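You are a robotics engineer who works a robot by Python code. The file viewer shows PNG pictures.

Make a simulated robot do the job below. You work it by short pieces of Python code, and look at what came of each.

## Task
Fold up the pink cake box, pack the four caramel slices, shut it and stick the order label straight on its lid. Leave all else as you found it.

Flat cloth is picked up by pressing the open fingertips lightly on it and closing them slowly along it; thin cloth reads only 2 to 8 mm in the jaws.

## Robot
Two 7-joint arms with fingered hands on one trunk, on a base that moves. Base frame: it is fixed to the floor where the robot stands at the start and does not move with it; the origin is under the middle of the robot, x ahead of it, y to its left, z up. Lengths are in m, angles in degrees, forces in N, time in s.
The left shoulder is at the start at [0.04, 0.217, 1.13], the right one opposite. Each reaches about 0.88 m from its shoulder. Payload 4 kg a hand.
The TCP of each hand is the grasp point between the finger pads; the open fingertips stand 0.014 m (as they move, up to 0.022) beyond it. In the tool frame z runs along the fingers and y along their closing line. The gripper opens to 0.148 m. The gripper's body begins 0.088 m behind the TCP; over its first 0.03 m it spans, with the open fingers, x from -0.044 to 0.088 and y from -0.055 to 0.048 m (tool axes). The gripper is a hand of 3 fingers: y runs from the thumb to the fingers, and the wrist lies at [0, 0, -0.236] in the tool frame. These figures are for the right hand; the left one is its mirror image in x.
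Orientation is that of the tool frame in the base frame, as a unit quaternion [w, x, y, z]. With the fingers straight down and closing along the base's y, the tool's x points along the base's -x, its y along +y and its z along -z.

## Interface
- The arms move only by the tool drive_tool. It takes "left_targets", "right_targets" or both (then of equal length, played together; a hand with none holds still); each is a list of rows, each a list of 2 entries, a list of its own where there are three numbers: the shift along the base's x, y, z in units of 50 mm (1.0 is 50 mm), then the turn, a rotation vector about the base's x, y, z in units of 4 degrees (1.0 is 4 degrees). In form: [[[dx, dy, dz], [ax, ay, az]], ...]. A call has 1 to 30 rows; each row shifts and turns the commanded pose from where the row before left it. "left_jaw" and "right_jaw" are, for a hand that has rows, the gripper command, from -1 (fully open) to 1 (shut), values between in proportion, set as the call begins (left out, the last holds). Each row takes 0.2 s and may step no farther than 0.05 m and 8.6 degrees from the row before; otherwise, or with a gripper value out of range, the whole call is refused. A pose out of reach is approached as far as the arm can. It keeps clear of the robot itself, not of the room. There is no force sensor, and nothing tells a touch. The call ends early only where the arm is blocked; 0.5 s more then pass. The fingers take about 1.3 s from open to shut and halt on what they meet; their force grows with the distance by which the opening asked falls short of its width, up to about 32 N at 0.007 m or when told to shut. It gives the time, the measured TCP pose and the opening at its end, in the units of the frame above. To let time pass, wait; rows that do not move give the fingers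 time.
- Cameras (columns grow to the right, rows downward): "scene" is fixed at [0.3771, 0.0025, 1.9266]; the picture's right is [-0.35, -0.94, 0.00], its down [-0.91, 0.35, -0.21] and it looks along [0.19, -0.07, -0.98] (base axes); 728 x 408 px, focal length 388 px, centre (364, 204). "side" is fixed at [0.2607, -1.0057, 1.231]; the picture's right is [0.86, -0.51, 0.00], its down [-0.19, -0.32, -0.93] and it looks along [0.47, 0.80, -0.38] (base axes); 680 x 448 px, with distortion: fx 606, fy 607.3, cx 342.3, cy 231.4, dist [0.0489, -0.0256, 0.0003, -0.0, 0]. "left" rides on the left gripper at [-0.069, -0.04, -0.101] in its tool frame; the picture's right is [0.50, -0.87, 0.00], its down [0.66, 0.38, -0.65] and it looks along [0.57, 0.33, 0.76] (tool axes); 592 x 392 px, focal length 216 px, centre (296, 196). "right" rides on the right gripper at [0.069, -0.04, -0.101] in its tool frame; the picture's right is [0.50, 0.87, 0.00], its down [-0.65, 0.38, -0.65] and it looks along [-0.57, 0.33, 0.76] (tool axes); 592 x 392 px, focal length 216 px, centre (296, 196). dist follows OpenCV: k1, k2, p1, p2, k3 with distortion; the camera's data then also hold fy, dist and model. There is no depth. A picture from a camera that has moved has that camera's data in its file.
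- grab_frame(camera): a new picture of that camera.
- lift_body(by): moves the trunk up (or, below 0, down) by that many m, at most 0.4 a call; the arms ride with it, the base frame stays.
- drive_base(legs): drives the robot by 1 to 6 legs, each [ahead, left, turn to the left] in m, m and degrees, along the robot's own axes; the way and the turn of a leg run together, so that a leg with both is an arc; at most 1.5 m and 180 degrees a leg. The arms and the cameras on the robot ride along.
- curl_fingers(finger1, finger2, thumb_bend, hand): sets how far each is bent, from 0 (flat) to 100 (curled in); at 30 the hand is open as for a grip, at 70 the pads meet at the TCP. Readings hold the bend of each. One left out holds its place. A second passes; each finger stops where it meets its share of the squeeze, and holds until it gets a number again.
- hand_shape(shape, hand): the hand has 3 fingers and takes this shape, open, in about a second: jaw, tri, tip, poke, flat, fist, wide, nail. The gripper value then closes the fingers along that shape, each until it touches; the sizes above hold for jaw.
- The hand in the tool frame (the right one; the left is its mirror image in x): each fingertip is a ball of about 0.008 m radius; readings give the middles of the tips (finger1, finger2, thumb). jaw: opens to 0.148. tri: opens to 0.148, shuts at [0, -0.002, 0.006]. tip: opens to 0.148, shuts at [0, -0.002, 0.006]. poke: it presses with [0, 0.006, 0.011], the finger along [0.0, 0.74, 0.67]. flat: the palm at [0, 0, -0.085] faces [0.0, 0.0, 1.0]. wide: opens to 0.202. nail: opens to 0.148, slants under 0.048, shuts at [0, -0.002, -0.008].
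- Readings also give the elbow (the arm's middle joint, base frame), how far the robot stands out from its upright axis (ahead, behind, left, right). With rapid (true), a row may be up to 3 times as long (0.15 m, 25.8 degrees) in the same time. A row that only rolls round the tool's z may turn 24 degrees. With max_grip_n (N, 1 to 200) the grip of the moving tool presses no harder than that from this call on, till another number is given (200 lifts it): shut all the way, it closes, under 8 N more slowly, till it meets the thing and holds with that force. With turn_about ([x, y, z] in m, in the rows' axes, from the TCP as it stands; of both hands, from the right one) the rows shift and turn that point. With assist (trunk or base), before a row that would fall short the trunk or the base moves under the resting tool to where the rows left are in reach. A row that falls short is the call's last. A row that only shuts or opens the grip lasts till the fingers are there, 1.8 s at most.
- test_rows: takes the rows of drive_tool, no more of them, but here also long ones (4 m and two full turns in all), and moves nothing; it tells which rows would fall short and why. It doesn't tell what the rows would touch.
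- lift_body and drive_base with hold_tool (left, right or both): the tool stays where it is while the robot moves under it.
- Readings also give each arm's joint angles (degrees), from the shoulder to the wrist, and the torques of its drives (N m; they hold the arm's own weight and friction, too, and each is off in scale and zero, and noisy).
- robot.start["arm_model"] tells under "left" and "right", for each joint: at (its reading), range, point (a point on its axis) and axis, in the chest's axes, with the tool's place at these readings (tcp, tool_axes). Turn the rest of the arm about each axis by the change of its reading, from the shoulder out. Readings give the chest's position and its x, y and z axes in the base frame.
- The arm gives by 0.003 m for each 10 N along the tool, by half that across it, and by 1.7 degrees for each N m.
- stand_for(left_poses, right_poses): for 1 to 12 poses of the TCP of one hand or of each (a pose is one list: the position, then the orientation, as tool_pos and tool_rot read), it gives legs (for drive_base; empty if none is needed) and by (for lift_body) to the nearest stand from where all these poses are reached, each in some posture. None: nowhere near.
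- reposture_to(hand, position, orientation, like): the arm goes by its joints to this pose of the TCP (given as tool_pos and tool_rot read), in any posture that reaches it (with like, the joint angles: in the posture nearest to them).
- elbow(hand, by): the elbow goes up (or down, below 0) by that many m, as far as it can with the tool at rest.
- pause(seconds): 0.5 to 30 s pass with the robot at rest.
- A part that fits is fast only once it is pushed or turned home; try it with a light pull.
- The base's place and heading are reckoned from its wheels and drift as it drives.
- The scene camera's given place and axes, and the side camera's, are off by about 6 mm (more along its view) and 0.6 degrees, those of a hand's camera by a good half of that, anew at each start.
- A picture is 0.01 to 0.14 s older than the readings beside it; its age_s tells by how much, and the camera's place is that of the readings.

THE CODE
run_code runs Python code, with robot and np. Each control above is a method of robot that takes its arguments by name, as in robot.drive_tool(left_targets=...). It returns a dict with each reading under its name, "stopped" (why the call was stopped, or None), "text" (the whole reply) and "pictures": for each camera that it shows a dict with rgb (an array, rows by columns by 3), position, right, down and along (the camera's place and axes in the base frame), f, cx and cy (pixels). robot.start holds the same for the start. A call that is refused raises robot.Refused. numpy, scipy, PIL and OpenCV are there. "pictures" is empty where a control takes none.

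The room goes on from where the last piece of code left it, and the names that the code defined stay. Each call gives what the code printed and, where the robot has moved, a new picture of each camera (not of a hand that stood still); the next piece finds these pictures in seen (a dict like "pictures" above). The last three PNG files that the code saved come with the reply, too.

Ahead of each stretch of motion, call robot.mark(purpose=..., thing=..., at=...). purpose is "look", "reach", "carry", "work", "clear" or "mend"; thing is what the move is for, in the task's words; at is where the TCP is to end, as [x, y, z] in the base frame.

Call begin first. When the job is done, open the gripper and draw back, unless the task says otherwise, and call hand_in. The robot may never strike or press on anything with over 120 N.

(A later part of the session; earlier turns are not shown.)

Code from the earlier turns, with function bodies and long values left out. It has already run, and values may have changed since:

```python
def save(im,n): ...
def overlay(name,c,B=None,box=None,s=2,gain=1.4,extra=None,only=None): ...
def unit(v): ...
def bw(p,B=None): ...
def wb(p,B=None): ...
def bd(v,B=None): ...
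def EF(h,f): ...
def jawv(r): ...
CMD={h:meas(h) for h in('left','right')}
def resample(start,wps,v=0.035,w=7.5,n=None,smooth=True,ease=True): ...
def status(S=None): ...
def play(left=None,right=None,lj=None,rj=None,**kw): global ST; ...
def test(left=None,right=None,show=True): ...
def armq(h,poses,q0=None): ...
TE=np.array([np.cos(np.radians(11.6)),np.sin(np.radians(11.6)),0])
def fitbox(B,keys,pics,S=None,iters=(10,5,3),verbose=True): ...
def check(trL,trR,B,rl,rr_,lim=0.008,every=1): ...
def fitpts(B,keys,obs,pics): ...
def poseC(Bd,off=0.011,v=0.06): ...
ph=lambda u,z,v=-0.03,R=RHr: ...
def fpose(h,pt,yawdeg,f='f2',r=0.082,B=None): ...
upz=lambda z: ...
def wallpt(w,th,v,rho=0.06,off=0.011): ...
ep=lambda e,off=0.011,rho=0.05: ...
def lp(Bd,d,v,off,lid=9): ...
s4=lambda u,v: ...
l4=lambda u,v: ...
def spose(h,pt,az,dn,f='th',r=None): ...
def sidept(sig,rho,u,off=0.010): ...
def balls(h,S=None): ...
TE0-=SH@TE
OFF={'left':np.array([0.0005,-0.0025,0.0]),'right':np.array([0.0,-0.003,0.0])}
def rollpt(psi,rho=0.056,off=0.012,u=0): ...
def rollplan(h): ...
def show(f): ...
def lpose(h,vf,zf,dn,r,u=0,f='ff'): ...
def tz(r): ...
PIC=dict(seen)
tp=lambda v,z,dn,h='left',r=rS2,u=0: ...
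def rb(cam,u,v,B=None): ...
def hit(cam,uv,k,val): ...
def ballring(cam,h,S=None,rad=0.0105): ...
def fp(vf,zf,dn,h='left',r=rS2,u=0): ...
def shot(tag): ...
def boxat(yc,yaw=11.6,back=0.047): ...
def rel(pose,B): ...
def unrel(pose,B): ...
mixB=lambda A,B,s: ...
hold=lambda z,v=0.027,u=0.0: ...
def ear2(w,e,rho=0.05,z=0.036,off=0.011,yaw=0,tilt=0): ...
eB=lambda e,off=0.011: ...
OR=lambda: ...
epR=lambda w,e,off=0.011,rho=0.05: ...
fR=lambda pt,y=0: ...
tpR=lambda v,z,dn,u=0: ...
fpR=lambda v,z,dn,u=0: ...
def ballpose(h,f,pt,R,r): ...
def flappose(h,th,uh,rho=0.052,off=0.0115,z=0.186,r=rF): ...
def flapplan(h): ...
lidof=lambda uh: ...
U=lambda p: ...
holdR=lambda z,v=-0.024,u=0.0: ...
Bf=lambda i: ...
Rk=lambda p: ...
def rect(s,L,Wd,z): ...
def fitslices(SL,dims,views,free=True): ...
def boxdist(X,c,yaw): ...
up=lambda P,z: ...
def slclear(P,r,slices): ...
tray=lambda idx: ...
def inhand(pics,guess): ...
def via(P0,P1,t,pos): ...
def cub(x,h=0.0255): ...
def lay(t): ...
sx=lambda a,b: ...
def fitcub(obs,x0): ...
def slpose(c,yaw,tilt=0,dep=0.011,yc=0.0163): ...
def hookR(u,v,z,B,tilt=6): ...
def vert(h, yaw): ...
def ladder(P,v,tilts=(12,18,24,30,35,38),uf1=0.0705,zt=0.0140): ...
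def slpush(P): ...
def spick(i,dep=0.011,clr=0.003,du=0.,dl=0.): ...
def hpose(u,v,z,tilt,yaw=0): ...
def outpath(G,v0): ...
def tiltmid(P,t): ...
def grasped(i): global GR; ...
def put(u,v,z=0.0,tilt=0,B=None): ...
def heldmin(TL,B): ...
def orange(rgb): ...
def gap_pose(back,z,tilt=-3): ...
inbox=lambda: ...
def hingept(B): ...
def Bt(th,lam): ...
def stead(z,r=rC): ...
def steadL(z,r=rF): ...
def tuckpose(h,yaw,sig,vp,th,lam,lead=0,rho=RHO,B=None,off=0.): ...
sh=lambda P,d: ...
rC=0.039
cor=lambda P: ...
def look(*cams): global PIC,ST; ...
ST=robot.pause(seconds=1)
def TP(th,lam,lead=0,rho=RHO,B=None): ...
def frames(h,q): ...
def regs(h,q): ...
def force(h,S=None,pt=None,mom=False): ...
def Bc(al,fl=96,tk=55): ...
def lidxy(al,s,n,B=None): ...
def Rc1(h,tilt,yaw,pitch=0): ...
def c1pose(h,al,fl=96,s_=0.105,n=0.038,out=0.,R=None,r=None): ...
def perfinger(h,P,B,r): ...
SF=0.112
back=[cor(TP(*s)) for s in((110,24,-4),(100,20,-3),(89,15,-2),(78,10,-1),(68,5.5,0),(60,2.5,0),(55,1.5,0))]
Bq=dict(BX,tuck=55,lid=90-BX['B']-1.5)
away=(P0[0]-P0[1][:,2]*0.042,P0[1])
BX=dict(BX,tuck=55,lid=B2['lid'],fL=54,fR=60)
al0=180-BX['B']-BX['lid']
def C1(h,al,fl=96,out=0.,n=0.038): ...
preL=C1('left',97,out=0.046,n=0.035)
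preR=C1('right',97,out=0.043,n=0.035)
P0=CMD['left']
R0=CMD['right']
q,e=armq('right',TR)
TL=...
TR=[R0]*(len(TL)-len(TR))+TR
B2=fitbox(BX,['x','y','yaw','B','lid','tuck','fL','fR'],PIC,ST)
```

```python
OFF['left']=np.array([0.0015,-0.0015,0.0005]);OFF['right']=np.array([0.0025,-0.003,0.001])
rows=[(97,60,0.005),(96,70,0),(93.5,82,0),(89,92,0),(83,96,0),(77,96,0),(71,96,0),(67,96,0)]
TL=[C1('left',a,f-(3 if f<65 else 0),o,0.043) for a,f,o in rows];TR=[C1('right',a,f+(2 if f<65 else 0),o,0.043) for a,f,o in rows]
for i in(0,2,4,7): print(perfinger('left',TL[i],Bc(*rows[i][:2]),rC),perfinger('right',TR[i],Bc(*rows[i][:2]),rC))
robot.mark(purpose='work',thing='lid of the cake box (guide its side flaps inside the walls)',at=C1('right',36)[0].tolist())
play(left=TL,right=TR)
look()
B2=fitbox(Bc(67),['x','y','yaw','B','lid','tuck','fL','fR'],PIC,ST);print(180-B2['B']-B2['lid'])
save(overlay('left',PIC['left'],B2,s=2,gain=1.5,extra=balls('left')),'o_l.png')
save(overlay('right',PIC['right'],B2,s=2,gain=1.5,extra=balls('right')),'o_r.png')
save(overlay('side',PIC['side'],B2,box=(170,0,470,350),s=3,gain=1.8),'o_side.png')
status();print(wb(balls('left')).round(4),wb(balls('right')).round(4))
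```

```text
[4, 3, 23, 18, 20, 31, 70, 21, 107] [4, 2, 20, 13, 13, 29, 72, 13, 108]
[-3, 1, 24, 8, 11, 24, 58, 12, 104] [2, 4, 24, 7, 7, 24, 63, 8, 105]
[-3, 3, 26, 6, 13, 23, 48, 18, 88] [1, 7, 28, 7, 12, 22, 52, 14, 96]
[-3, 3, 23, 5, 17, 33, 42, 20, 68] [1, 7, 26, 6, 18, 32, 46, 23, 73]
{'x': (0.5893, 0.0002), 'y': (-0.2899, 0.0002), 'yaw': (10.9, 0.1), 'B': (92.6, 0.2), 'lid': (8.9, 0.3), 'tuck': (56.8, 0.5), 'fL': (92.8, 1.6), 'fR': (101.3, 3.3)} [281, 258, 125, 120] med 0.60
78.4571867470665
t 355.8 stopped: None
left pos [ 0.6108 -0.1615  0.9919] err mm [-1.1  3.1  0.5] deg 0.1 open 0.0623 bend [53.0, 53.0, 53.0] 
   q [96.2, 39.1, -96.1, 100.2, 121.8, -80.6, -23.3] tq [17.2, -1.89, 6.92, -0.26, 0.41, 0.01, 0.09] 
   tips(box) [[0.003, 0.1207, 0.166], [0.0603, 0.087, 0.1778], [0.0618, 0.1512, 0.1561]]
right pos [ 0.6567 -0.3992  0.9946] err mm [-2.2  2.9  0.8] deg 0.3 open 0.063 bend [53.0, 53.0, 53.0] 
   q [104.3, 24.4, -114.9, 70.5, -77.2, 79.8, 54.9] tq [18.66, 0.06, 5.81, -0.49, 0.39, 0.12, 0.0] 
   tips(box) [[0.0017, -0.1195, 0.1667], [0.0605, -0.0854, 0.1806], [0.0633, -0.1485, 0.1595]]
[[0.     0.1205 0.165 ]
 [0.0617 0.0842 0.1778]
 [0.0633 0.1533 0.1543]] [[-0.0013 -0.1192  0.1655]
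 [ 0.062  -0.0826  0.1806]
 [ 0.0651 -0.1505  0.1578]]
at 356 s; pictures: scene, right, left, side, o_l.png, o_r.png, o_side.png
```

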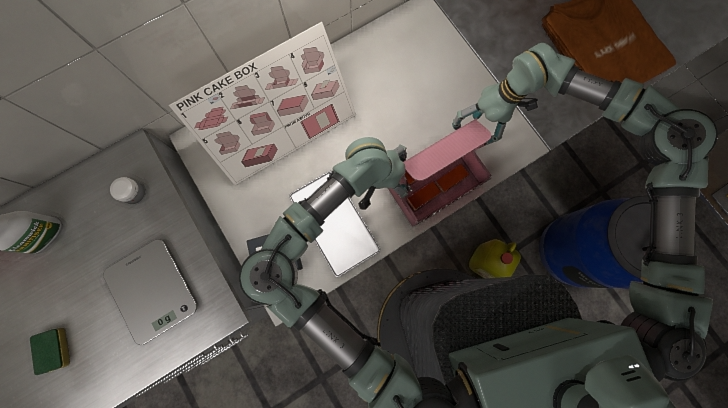

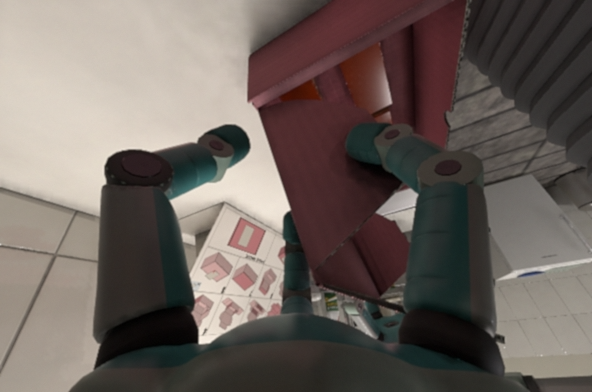

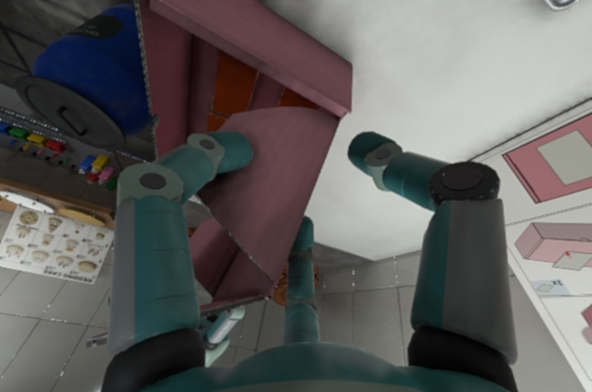

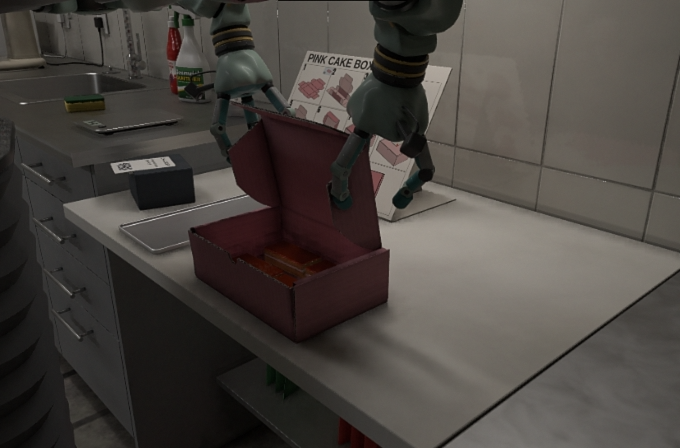

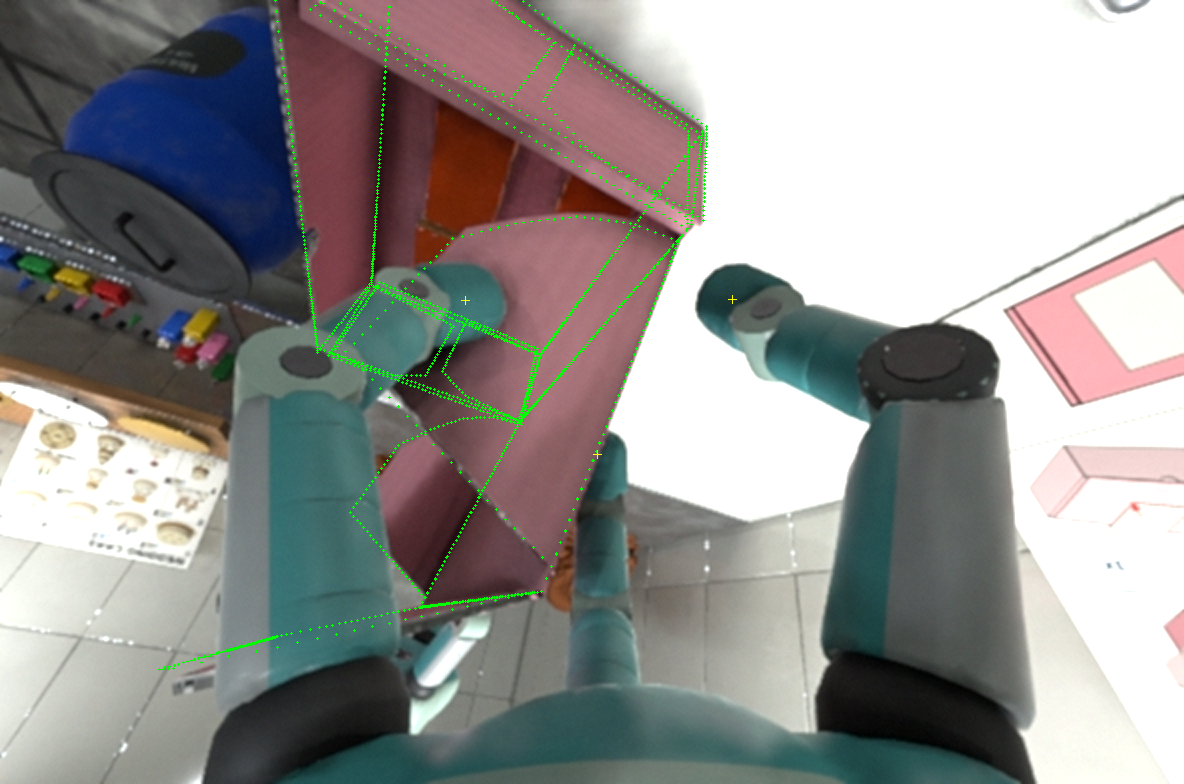

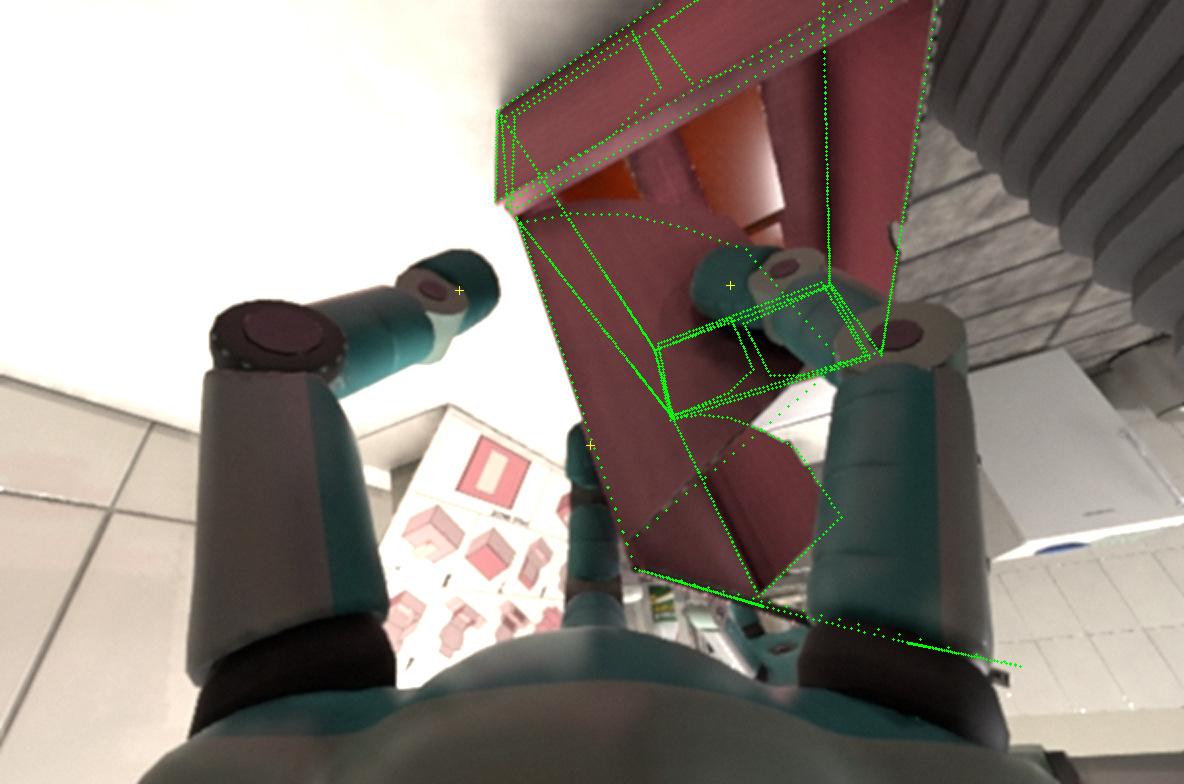

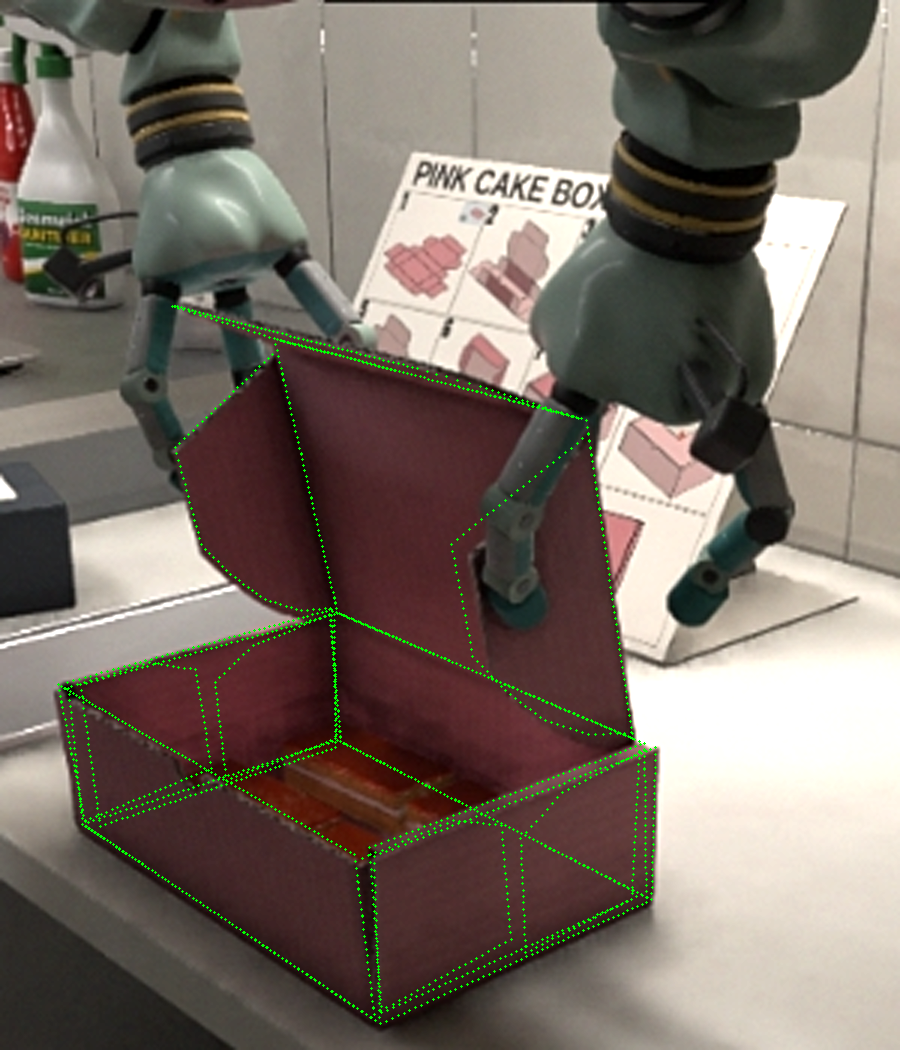

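```python
B3=fitpts(dict(B2,fR=92),['fR'],[('side','fR',5,(170+473/3,548/3)),('side','fR',4,(170+487/3,668/3)),('right','fR',(5,6),(800/2,396/2)),('right','fR',(5,6),(715/2,467/2))],PIC)
save(overlay('right',PIC['right'],B3,box=(230,60,450,320),s=4,gain=1.9,only=['fR','lid','iR','oR']),'o_r.png')
save(overlay('side',PIC['side'],B3,box=(290,120,400,300),s=6,gain=2.6,only=['fR','lid']),'o_side.png')
save(overlay('scene',PIC['scene'],B3,box=(370,100,520,240),s=7,gain=1.3,only=['fR','fL','tuck']),'o_sc.png')
print(wb(balls('left'),B3).round(4),wb(balls('right'),B3).round(4),force('left',pt=balls('left')[:2].mean(0)),force('right',pt=balls('right')[:2].mean(0)))
```

```text
{'fR': 94.4} res [-3.4  0.7 -1.  -1.7  3.9  1.3]
[[0.0037 0.1202 0.165 ]
 [0.0654 0.0841 0.1778]
 [0.0669 0.1532 0.1543]] [[ 0.0029 -0.1195  0.1655]
 [ 0.0661 -0.0827  0.1806]
 [ 0.0693 -0.1507  0.1578]] (array([-0.81, -1.01,  0.18]), array([0.8 , 1.08, 2.2 ])) (array([0.12, 2.14, 3.14]), array([1.15, 0.93, 0.95]))
at 356 s; pictures: o_r.png, o_side.png, o_sc.png
```

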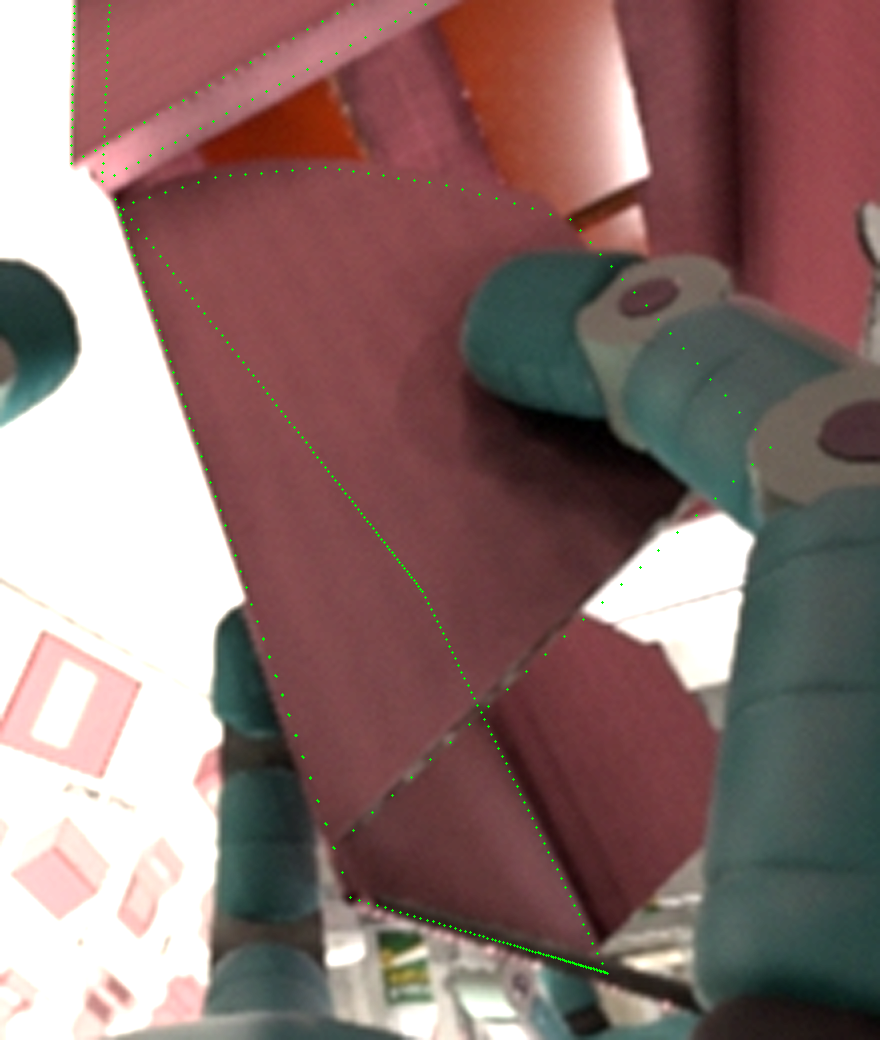

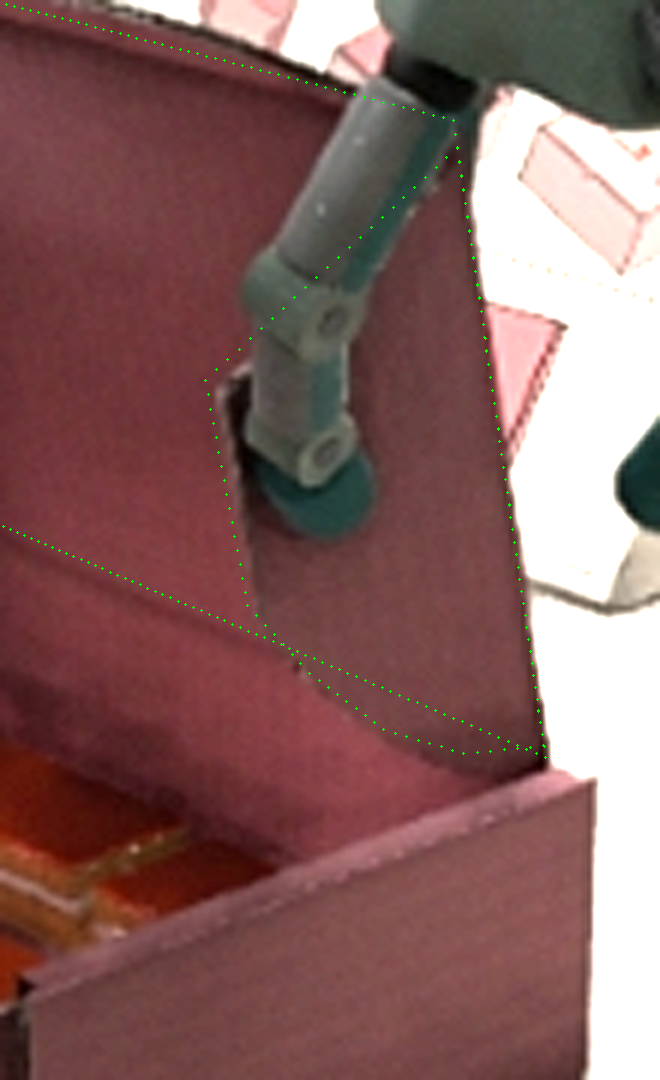

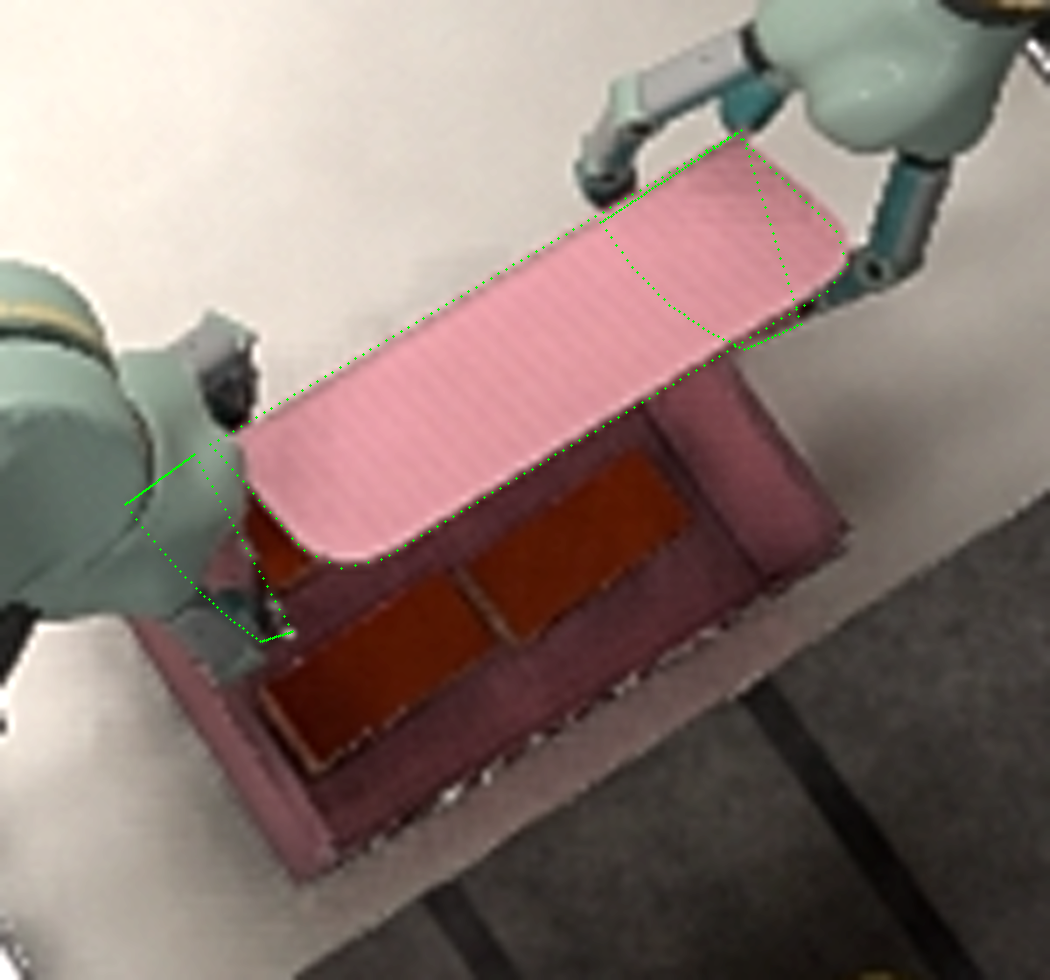

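```python
BX=dict(B3,fL=95,fR=95,tuck=56)
def C2(h,al,s2,v1,k=0.):
    s=1 if h=='left' else -1;R=Rc1(h,20-k*(6 if h=='right' else 2),122,k*(9 if h=='right' else 0))
    d=wb(bw([0,0,0])+R@((unit(EF(h,'f2'))-unit(EF(h,'f1')))*(rC+0.003)));q=lidxy(al,s2,-0.0105)
    return ballpose(h,'f2',[q[0],s*v1+d[1],q[1]],R,rC)
rows=[(74,0.100,0.1183,0.2),(68,0.099,0.118,0.1),(62,0.096,0.118,0.03),(57,0.092,0.1182,0),(53,0.088,0.1184,0),(51,0.086,0.1185,0)]
TL=[C2('left',a,s2,v-0.0007,k) for a,s2,v,k in rows];TR=[C2('right',a,s2,v,k) for a,s2,v,k in rows]
print((TL[0][0]-CMD['left'][0]).round(4),(TR[0][0]-CMD['right'][0]).round(4))
for i in(0,3,5): print(perfinger('left',TL[i],Bc(rows[i][0]),rC),perfinger('right',TR[i],Bc(rows[i][0]),rC))
play(left=TL,right=TR)
look()
B2=fitbox(Bc(52,95,56),['x','y','yaw','B','lid','tuck'],PIC,ST);print(180-B2['B']-B2['lid'])
save(overlay('left',PIC['left'],None,s=2,gain=1.5),'o_l.png')
save(overlay('right',PIC['right'],None,s=2,gain=1.5),'o_r.png')
save(overlay('side',PIC['side'],B2,box=(170,60,470,350),s=3,gain=2.2,only=['lid','tuck','F']),'o_side.png')
status();print(wb(balls('left')).round(4),wb(balls('right')).round(4))
```

```text
[-0.0058 -0.0028  0.0002] [-0.0063  0.     -0.0018]
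[-4, 2, 21, -2, 8, 20, 34, 20, 67] [1, 7, 24, -1, 8, 19, 36, 20, 71]
[-5, 1, 21, -3, 12, 33, 38, 18, 52] [0, 6, 25, -1, 13, 34, 42, 22, 54]
[-5, 1, 18, -3, 13, 37, 39, 17, 43] [0, 6, 22, -2, 14, 38, 43, 21, 46]
{'x': (0.5918, 0.0003), 'y': (-0.2897, 0.0002), 'yaw': (10.7, 0.1), 'B': (116.1, 0.3), 'lid': (-8.5, 0.4), 'tuck': (107.6, 1.8)} [202, 144, 61, 55] med 0.74
72.4785485747101
t 357.6 stopped: None
left pos [ 0.5763 -0.1711  0.9696] err mm [-1.7  1.5  3.8] deg 0.5 open 0.0625 bend [53.0, 53.0, 53.0] 
   q [94.0, 40.4, -97.0, 108.1, 115.6, -76.8, -17.3] tq [14.92, -1.64, 5.73, 1.15, 0.4, 0.18, -0.08] 
   tips(box) [[-0.0294, 0.1191, 0.1424], [0.0293, 0.0837, 0.1563], [0.0296, 0.1481, 0.1335]]
right pos [ 0.6222 -0.4038  0.9675] err mm [-2.3  4.   1.2] deg 0.2 open 0.0619 bend [53.0, 53.0, 53.0] 
   q [102.4, 28.4, -115.0, 77.7, -77.3, 77.1, 58.4] tq [18.12, -0.6, 5.8, -0.3, 0.18, 0.24, -0.02] 
   tips(box) [[-0.0279, -0.1163, 0.1414], [0.0288, -0.083, 0.154], [0.032, -0.146, 0.1303]]
[[-0.0324  0.1189  0.1414]
 [ 0.0307  0.0809  0.1562]
 [ 0.0312  0.1502  0.1317]] [[-0.0309 -0.116   0.1405]
 [ 0.0302 -0.0802  0.154 ]
 [ 0.0336 -0.148   0.1285]]
at 358 s; pictures: scene, right, left, side, o_l.png, o_r.png, o_side.png
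```

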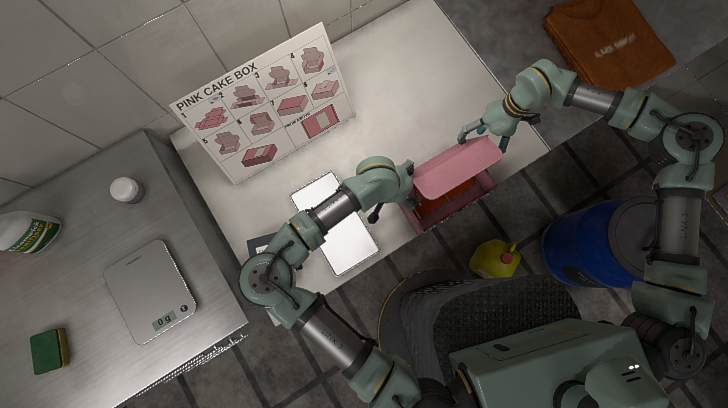

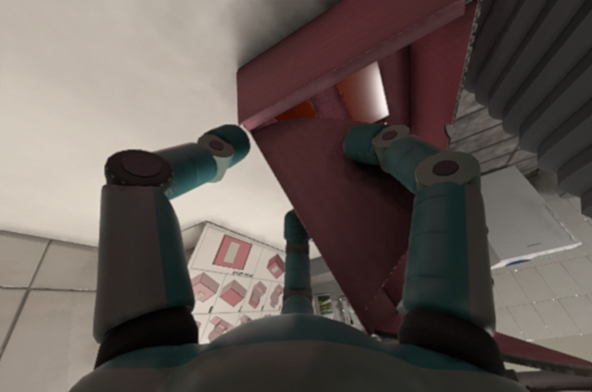

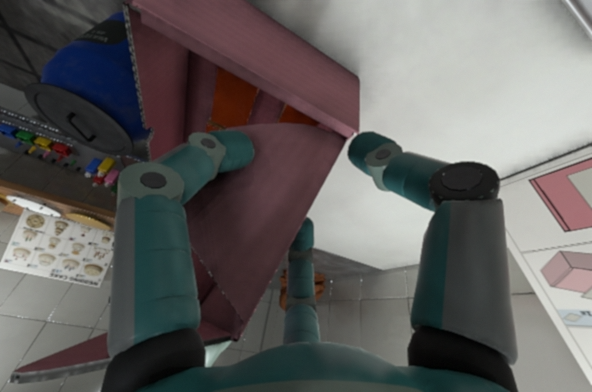

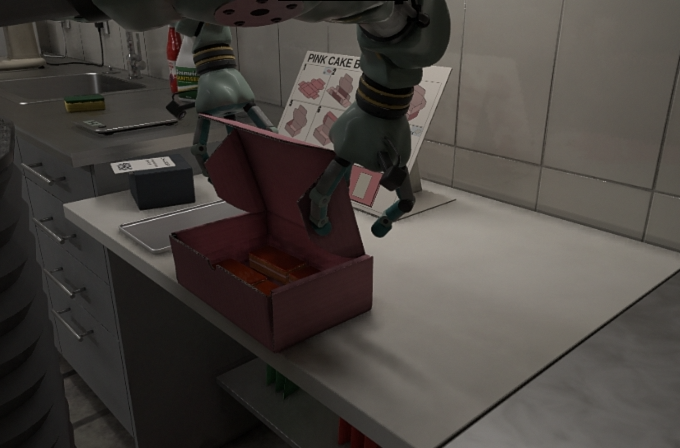

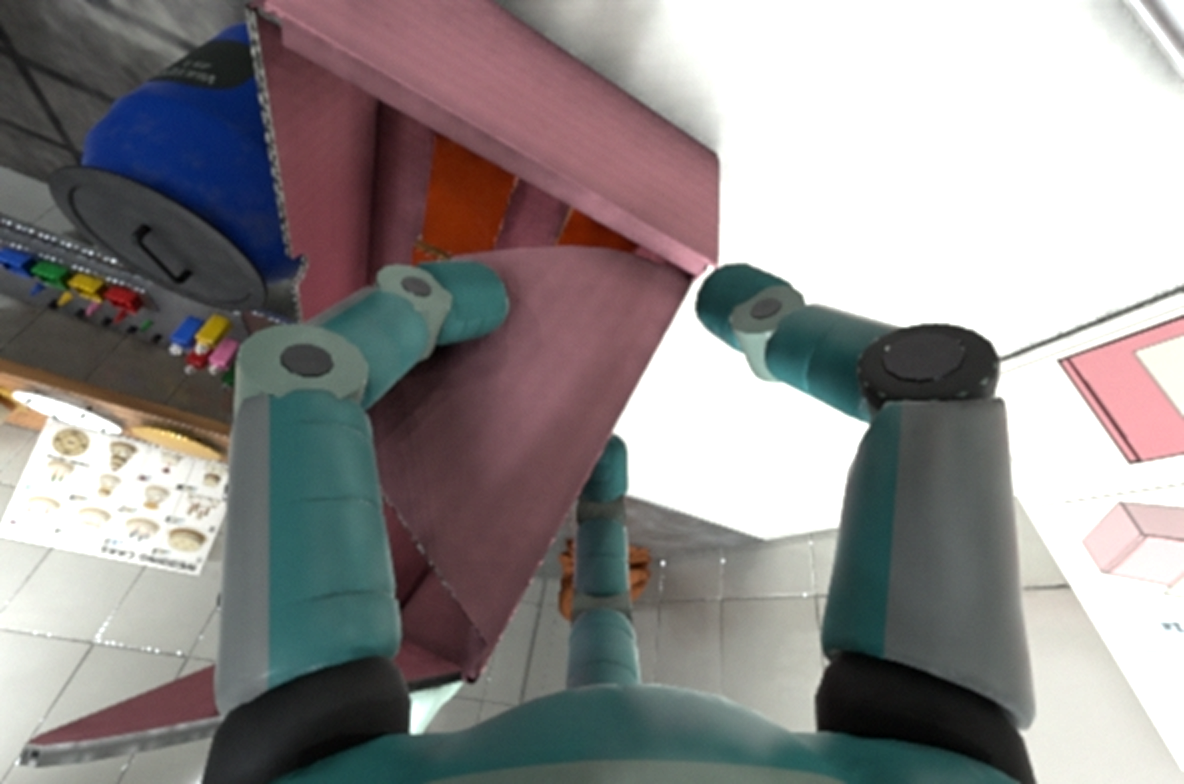

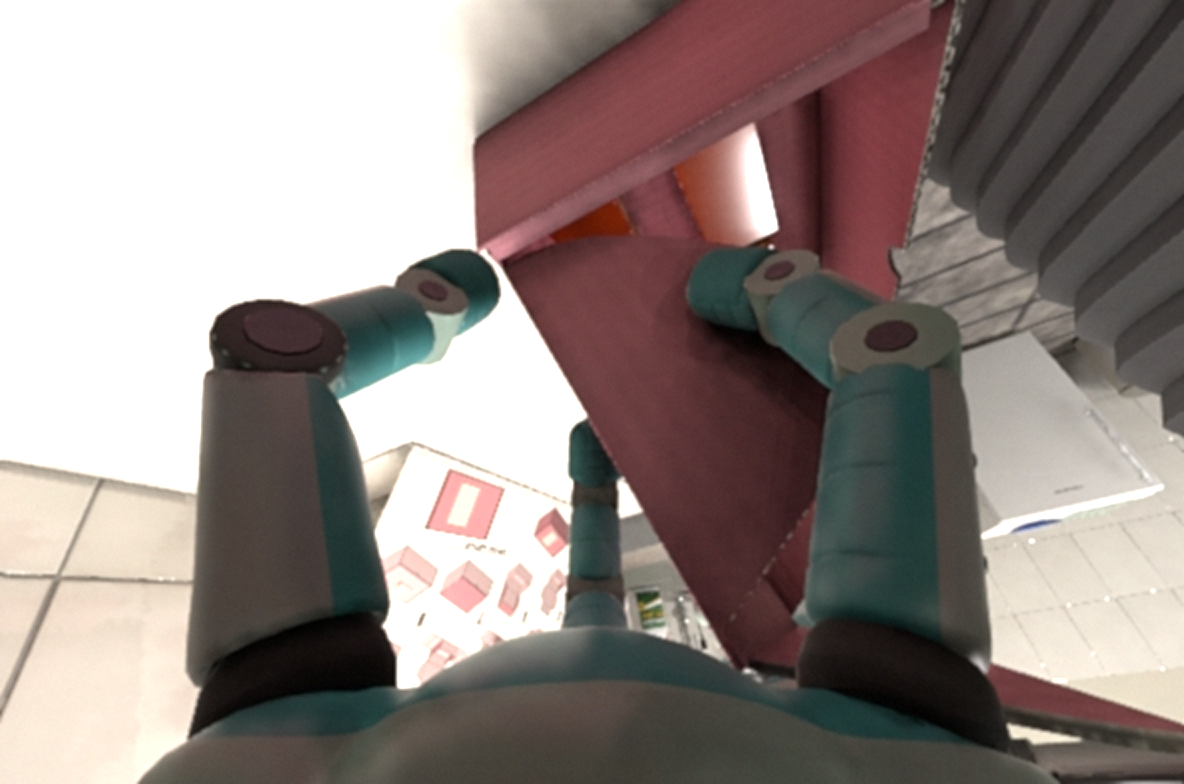

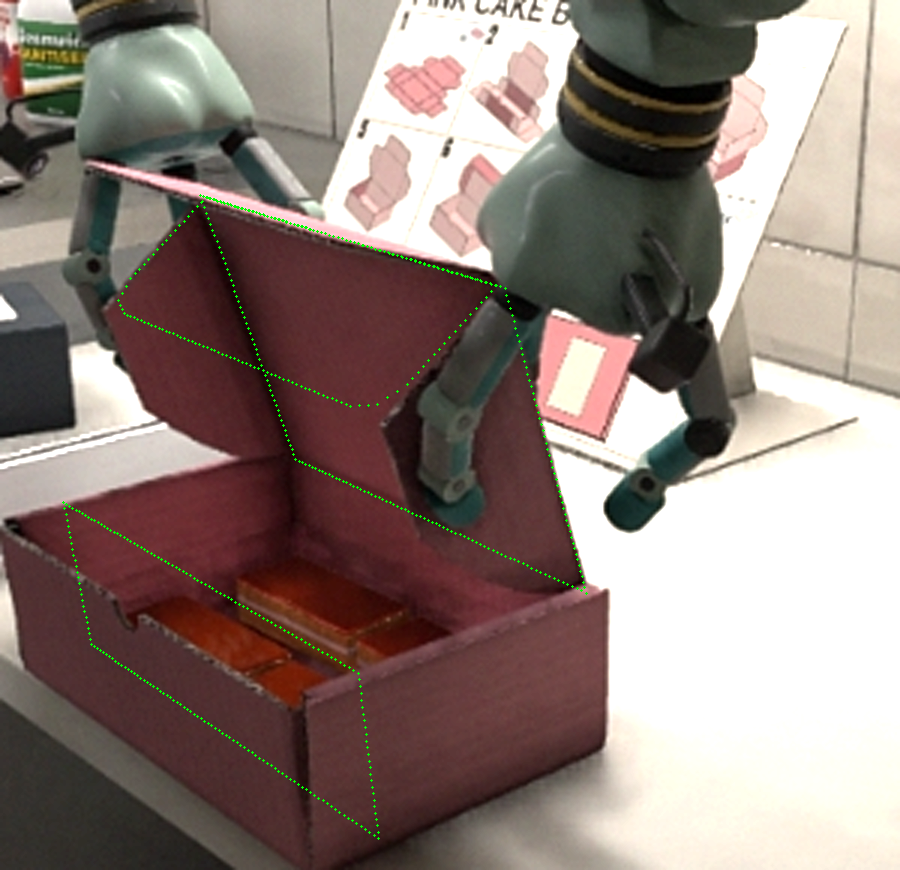

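```python
g=bw([-0.033,0,0]);B2=fitbox(dict(BX,x=g[0],y=g[1],B=93,lid=15,fL=95,fR=95,tuck=56),['x','y','yaw','lid'],PIC,ST,iters=(12,6))
B2=fitbox(B2,['x','y','yaw','B','lid','tuck','F'],PIC,ST);print('alpha',180-B2['B']-B2['lid'])
print('front corners inside table edge by',[(bw([-0.079,s*0.1235,0],B2)@TE-TE0).round(4) for s in(1,-1)])
save(overlay('left',PIC['left'],B2,s=2,gain=1.5),'o_l.png')
save(overlay('right',PIC['right'],B2,s=2,gain=1.5),'o_r.png')
save(overlay('side',PIC['side'],B2,box=(150,60,450,370),s=3,gain=2.2),'o_side.png')
for h in('left','right'):
    b=wb(balls(h),B2);a=np.radians(180-B2['B']-B2['lid']);d=b[:,[0,2]]-hingept(B2)
    print(h,'s',(d@[-np.cos(a),np.sin(a)]).round(4),'n',(d@[-np.sin(a),-np.cos(a)]).round(4),'v',b[:,1].round(4),force(h,pt=balls(h)[:2].mean(0))[0])
```

```text
{'x': (0.5589, 0.0001), 'y': (-0.2956, 0.0001), 'yaw': (10.7, 0.1), 'lid': (14.5, 0.1)} [195, 276, 105, 101] med 0.73
{'x': (0.5568, 0.0002), 'y': (-0.2965, 0.0002), 'yaw': (10.5, 0.1), 'B': (90.7, 0.2), 'lid': (17.3, 0.3), 'tuck': (53.6, 0.4), 'F': (87.9, 0.3)} [293, 271, 103, 96] med 0.54
alpha 71.981927888213
front corners inside table edge by [np.float64(0.0009), np.float64(-0.0038)]
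left s [0.0845 0.0789 0.0556] n [ 0.0547 -0.0102 -0.0026] v [0.1192 0.0816 0.1509] [-1.78 -1.75 -2.18]
right s [0.0826 0.0766 0.0512] n [ 0.0519 -0.0101 -0.006 ] v [-0.1157 -0.0794 -0.1472] [1.11 2.32 3.12]
at 358 s; pictures: o_l.png, o_r.png, o_side.png
```

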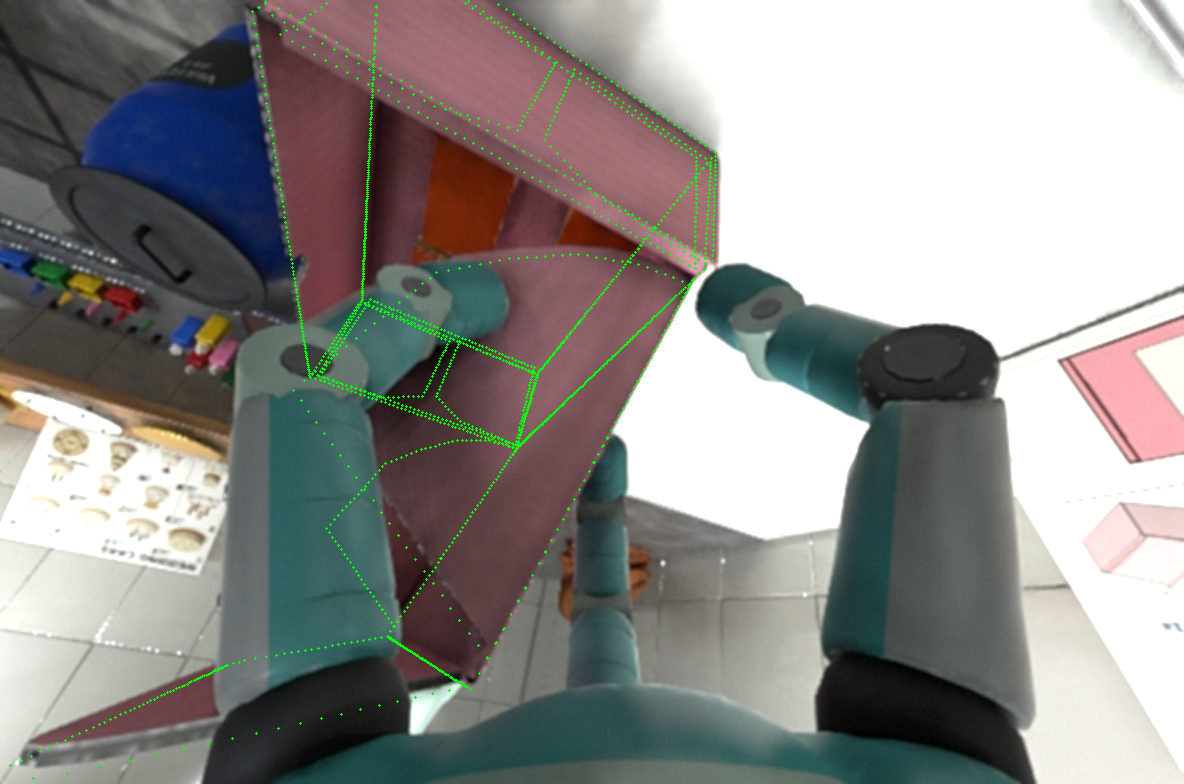

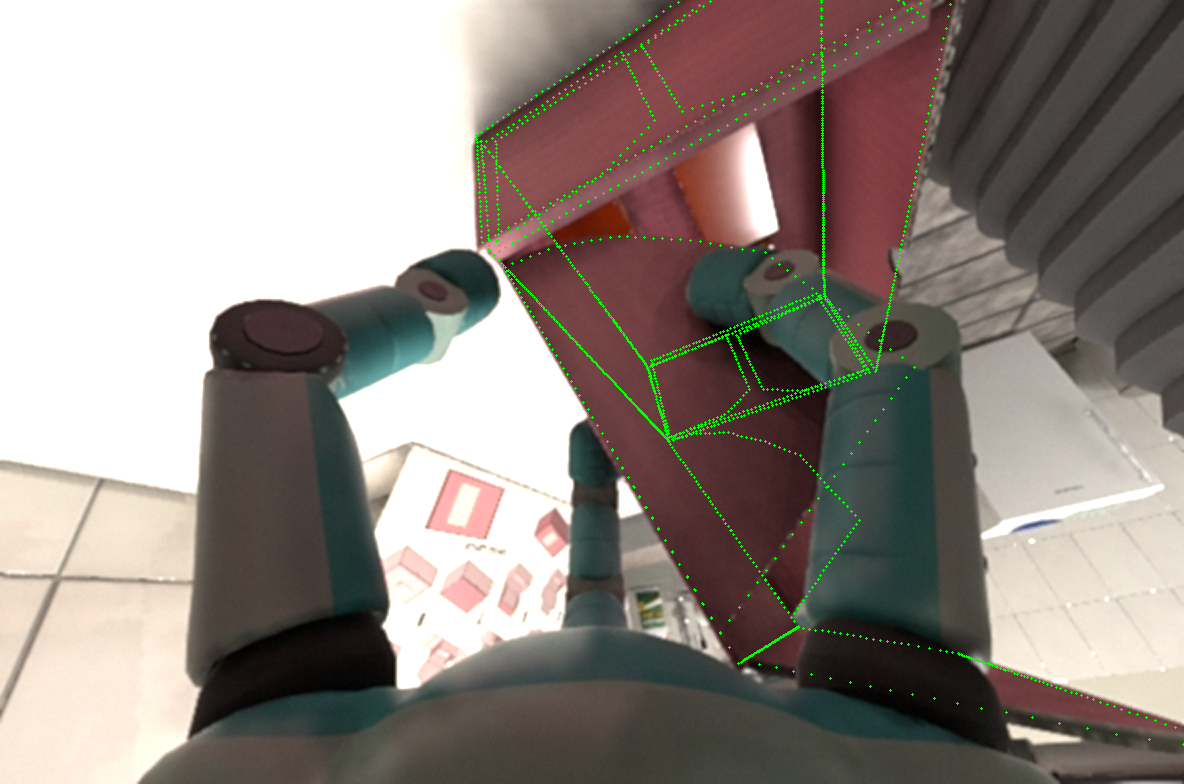

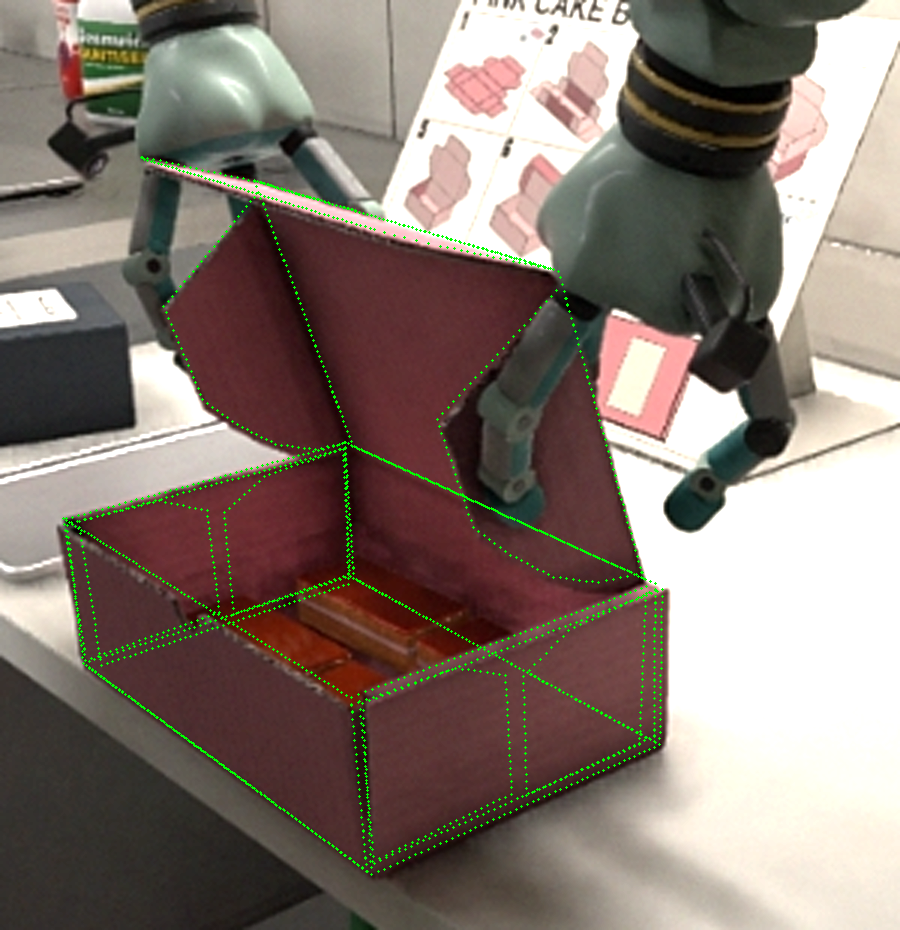

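```python
BX=dict(B2,fL=95,fR=97,tuck=55)
def C3(h,al,s2,p,fl,off=0.0105):
    s=1 if h=='left' else -1;R=Rc1(h,20,122,p);a=np.radians(al);t=np.radians(fl)
    d=wb(bw([0,0,0])+R@((unit(EF(h,'f2'))-unit(EF(h,'f1')))*(rC+0.003)));q=lidxy(al,s2,-off)
    n1=(q-d[[0,2]]-hingept(BX))@[-np.sin(a),-np.cos(a)];v1=0.1125+n1/np.tan(t)+0.0115/np.sin(t)
    return ballpose(h,'f2',[q[0],s*v1+d[1],q[1]],R,rC)
def sn(h,P,al):
    b=wb(P[0]+np.array([unit(EF(h,f))*(rC+0.003)+[0,0,0.007] for f in('f1','f2')])@P[1].T)-OFF[h];a=np.radians(al);d=b[:,[0,2]]-hingept(BX)
    return 's1 %.3f n1 %.3f v1 %.4f'%(d[0]@[-np.cos(a),np.sin(a)],d[0]@[-np.sin(a),-np.cos(a)],b[0,1])
OFF['left']=np.array([0.0015,-0.002,-0.0005]);OFF['right']=np.array([0.002,-0.0042,0.0])
rows=[(78,0.080,3,88),(85,0.092,8,78),(89,0.113,13,73),(89,0.135,17,74),(86,0.145,21,82),(82,0.145,25,93),(77,0.141,28,96),(71,0.136,30,96),(66,0.131,30,96)]
TL=[C3('left',*r) for r in rows];TR=[C3('right',*r) for r in rows]
for r,a,b in zip(rows,TL,TR): print(r,sn('left',a,r[0]),perfinger('left',a,Bc(r[0],r[3]),rC))
rowsL=[(61,0.123,27,96),(56,0.115,24,96),(51,0.107,21,96),(46,0.099,18,96),(41,0.091,16,96),(38,0.087,15,96)]
rowsR=[(61,0.125,30,96),(56,0.119,30,96),(51,0.113,30,96),(46,0.108,30,96),(41,0.102,30,96),(38,0.099,30,96)]
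TL2=[C3('left',*r) for r in rowsL];TR2=[C3('right',*r) for r in rowsR]
for r,a in zip(rowsL[1::2],TL2[1::2]): print(r,sn('left',a,r[0]),perfinger('left',a,Bc(r[0],r[3]),rC))
for r,a in zip(rowsR[1::2],TR2[1::2]): print(r,sn('right',a,r[0]),perfinger('right',a,Bc(r[0],r[3]),rC))
check(TL+TL2,TR+TR2,None,rC,rC,lim=0.01);test(left=TL+TL2,right=TR+TR2)
```

```text
(78, 0.08, 3, 88) s1 0.077 n1 0.052 v1 0.1258 [-4, 2, 12, -2, 5, 10, 18, 11, 52]
(85, 0.092, 8, 78) s1 0.076 n1 0.050 v1 0.1350 [-3, 0, 9, -2, 2, -2, 29, 0, 60]
(89, 0.113, 13, 73) s1 0.087 n1 0.047 v1 0.1389 [-3, -1, 9, -1, -3, 0, 48, -3, 76]
(89, 0.135, 17, 74) s1 0.105 n1 0.045 v1 0.1374 [-3, -1, 16, -2, -2, 20, 65, -2, 94]
(86, 0.145, 21, 82) s1 0.114 n1 0.045 v1 0.1304 [-3, 0, 23, -2, 1, 29, 70, -1, 100]
(82, 0.145, 25, 93) s1 0.114 n1 0.045 v1 0.1217 [-4, 3, 26, -2, 0, 29, 68, -2, 96]
(77, 0.141, 28, 96) s1 0.112 n1 0.046 v1 0.1193 [-4, 3, 26, -2, -1, 25, 63, -1, 89]
(71, 0.136, 30, 96) s1 0.111 n1 0.048 v1 0.1191 [-4, 3, 26, -2, -1, 21, 59, -1, 79]
(66, 0.131, 30, 96) s1 0.111 n1 0.049 v1 0.1189 [-4, 3, 27, -2, 0, 18, 55, 1, 71]
(56, 0.115, 24, 96) s1 0.113 n1 0.053 v1 0.1185 [-4, 3, 28, -3, 5, 16, 43, 12, 54]
(46, 0.099, 18, 96) s1 0.114 n1 0.051 v1 0.1187 [-4, 2, 25, -3, 9, 27, 39, 20, 36]
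(38, 0.087, 15, 96) s1 0.114 n1 0.047 v1 0.1192 [-4, 2, 19, -4, 12, 34, 38, 19, 23]
(56, 0.119, 30, 96) s1 0.110 n1 0.052 v1 -0.1186 [2, 9, 31, -2, 4, 14, 47, 8, 52]
(46, 0.108, 30, 96) s1 0.110 n1 0.053 v1 -0.1185 [2, 9, 29, -3, 7, 18, 41, 18, 32]
(38, 0.099, 30, 96) s1 0.110 n1 0.052 v1 -0.1186 [2, 9, 27, -3, 9, 24, 39, 25, 17]
N 15 ik 0.0001 0.0002 [  92.   40. -101.  128.   87.  -78.    6.] [ 102.   48. -118.  116. -116.   42.  102.]
every row is in reach
left fingertips at the last pose, as now bent (base frame): [[0.497, -0.185, 0.933], [0.556, -0.21, 0.96], [0.551, -0.145, 0.938]]
right fingertips at the last pose, as now bent (base frame): [[0.542, -0.42, 0.928], [0.578, -0.379, 0.966], [0.603, -0.439, 0.948]]
at 358 s; pictures: scene, side
```

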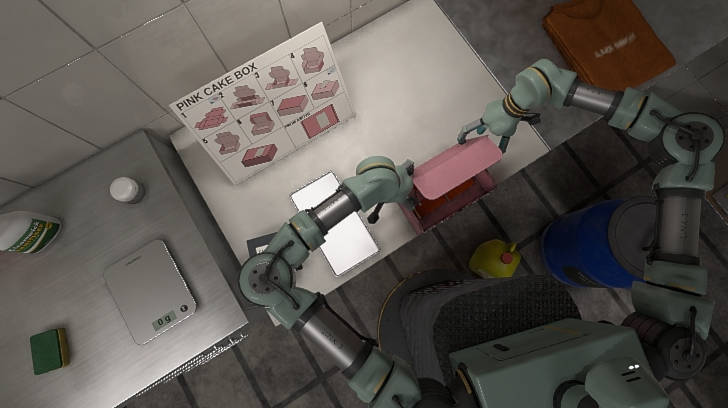

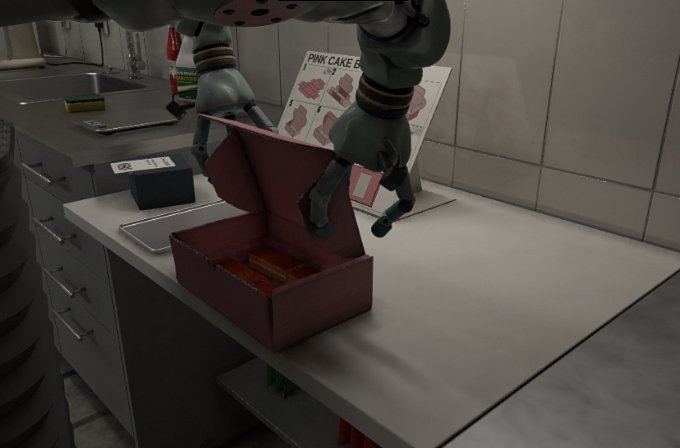

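```python
look('scene','side','left','right')
print(BX)
status()
print(len(TL),len(TR),len(TL2),len(TR2))
import inspect
from PIL import Image
Image.fromarray(PIC['side']['rgb']).resize((1360,896),Image.LANCZOS).save('s1.png')
Image.fromarray(PIC['scene']['rgb']).resize((1456,816),Image.LANCZOS).save('s2.png')
Image.fromarray(np.vstack([PIC['left']['rgb'],PIC['right']['rgb']])).resize((888,1176),Image.LANCZOS).save('s3.png')
```

```text
{'x': 0.5567804130539652, 'y': -0.29645436452972596, 'z': 0.82, 'yaw': 10.517685431097908, 'B': 90.71934006858466, 'lid': 17.298732043202353, 'tuck': 55, 'fL': 95, 'fR': 97, 'F': 87.91502153813123, 'tilt': 0, 'eBL': 90, 'eBR': 90, 'eFL': 90, 'oL': 90, 'iL': 180, 'eFR': 90, 'oR': 90, 'iR': 180}
t 357.6 stopped: None
left pos [ 0.5763 -0.1711  0.9696] err mm [-1.7  1.5  3.8] deg 0.5 open 0.0625 bend [53.0, 53.0, 53.0] 
   q [94.0, 40.4, -97.0, 108.1, 115.6, -76.8, -17.3] tq [14.92, -1.64, 5.73, 1.15, 0.4, 0.18, -0.08] 
   tips(box) [[0.0029, 0.1194, 0.1424], [0.0618, 0.0844, 0.1563], [0.0617, 0.1488, 0.1335]]
right pos [ 0.6222 -0.4038  0.9675] err mm [-2.3  4.   1.2] deg 0.2 open 0.0619 bend [53.0, 53.0, 53.0] 
   q [102.4, 28.4, -115.0, 77.7, -77.3, 77.1, 58.4] tq [18.12, -0.6, 5.8, -0.3, 0.18, 0.24, -0.02] 
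   tips(box) [[0.0061, -0.1159, 0.1414], [0.0626, -0.0823, 0.154], [0.0662, -0.1452, 0.1303]]
9 9 6 6
at 358 s; pictures: s1.png, s2.png, s3.png
```

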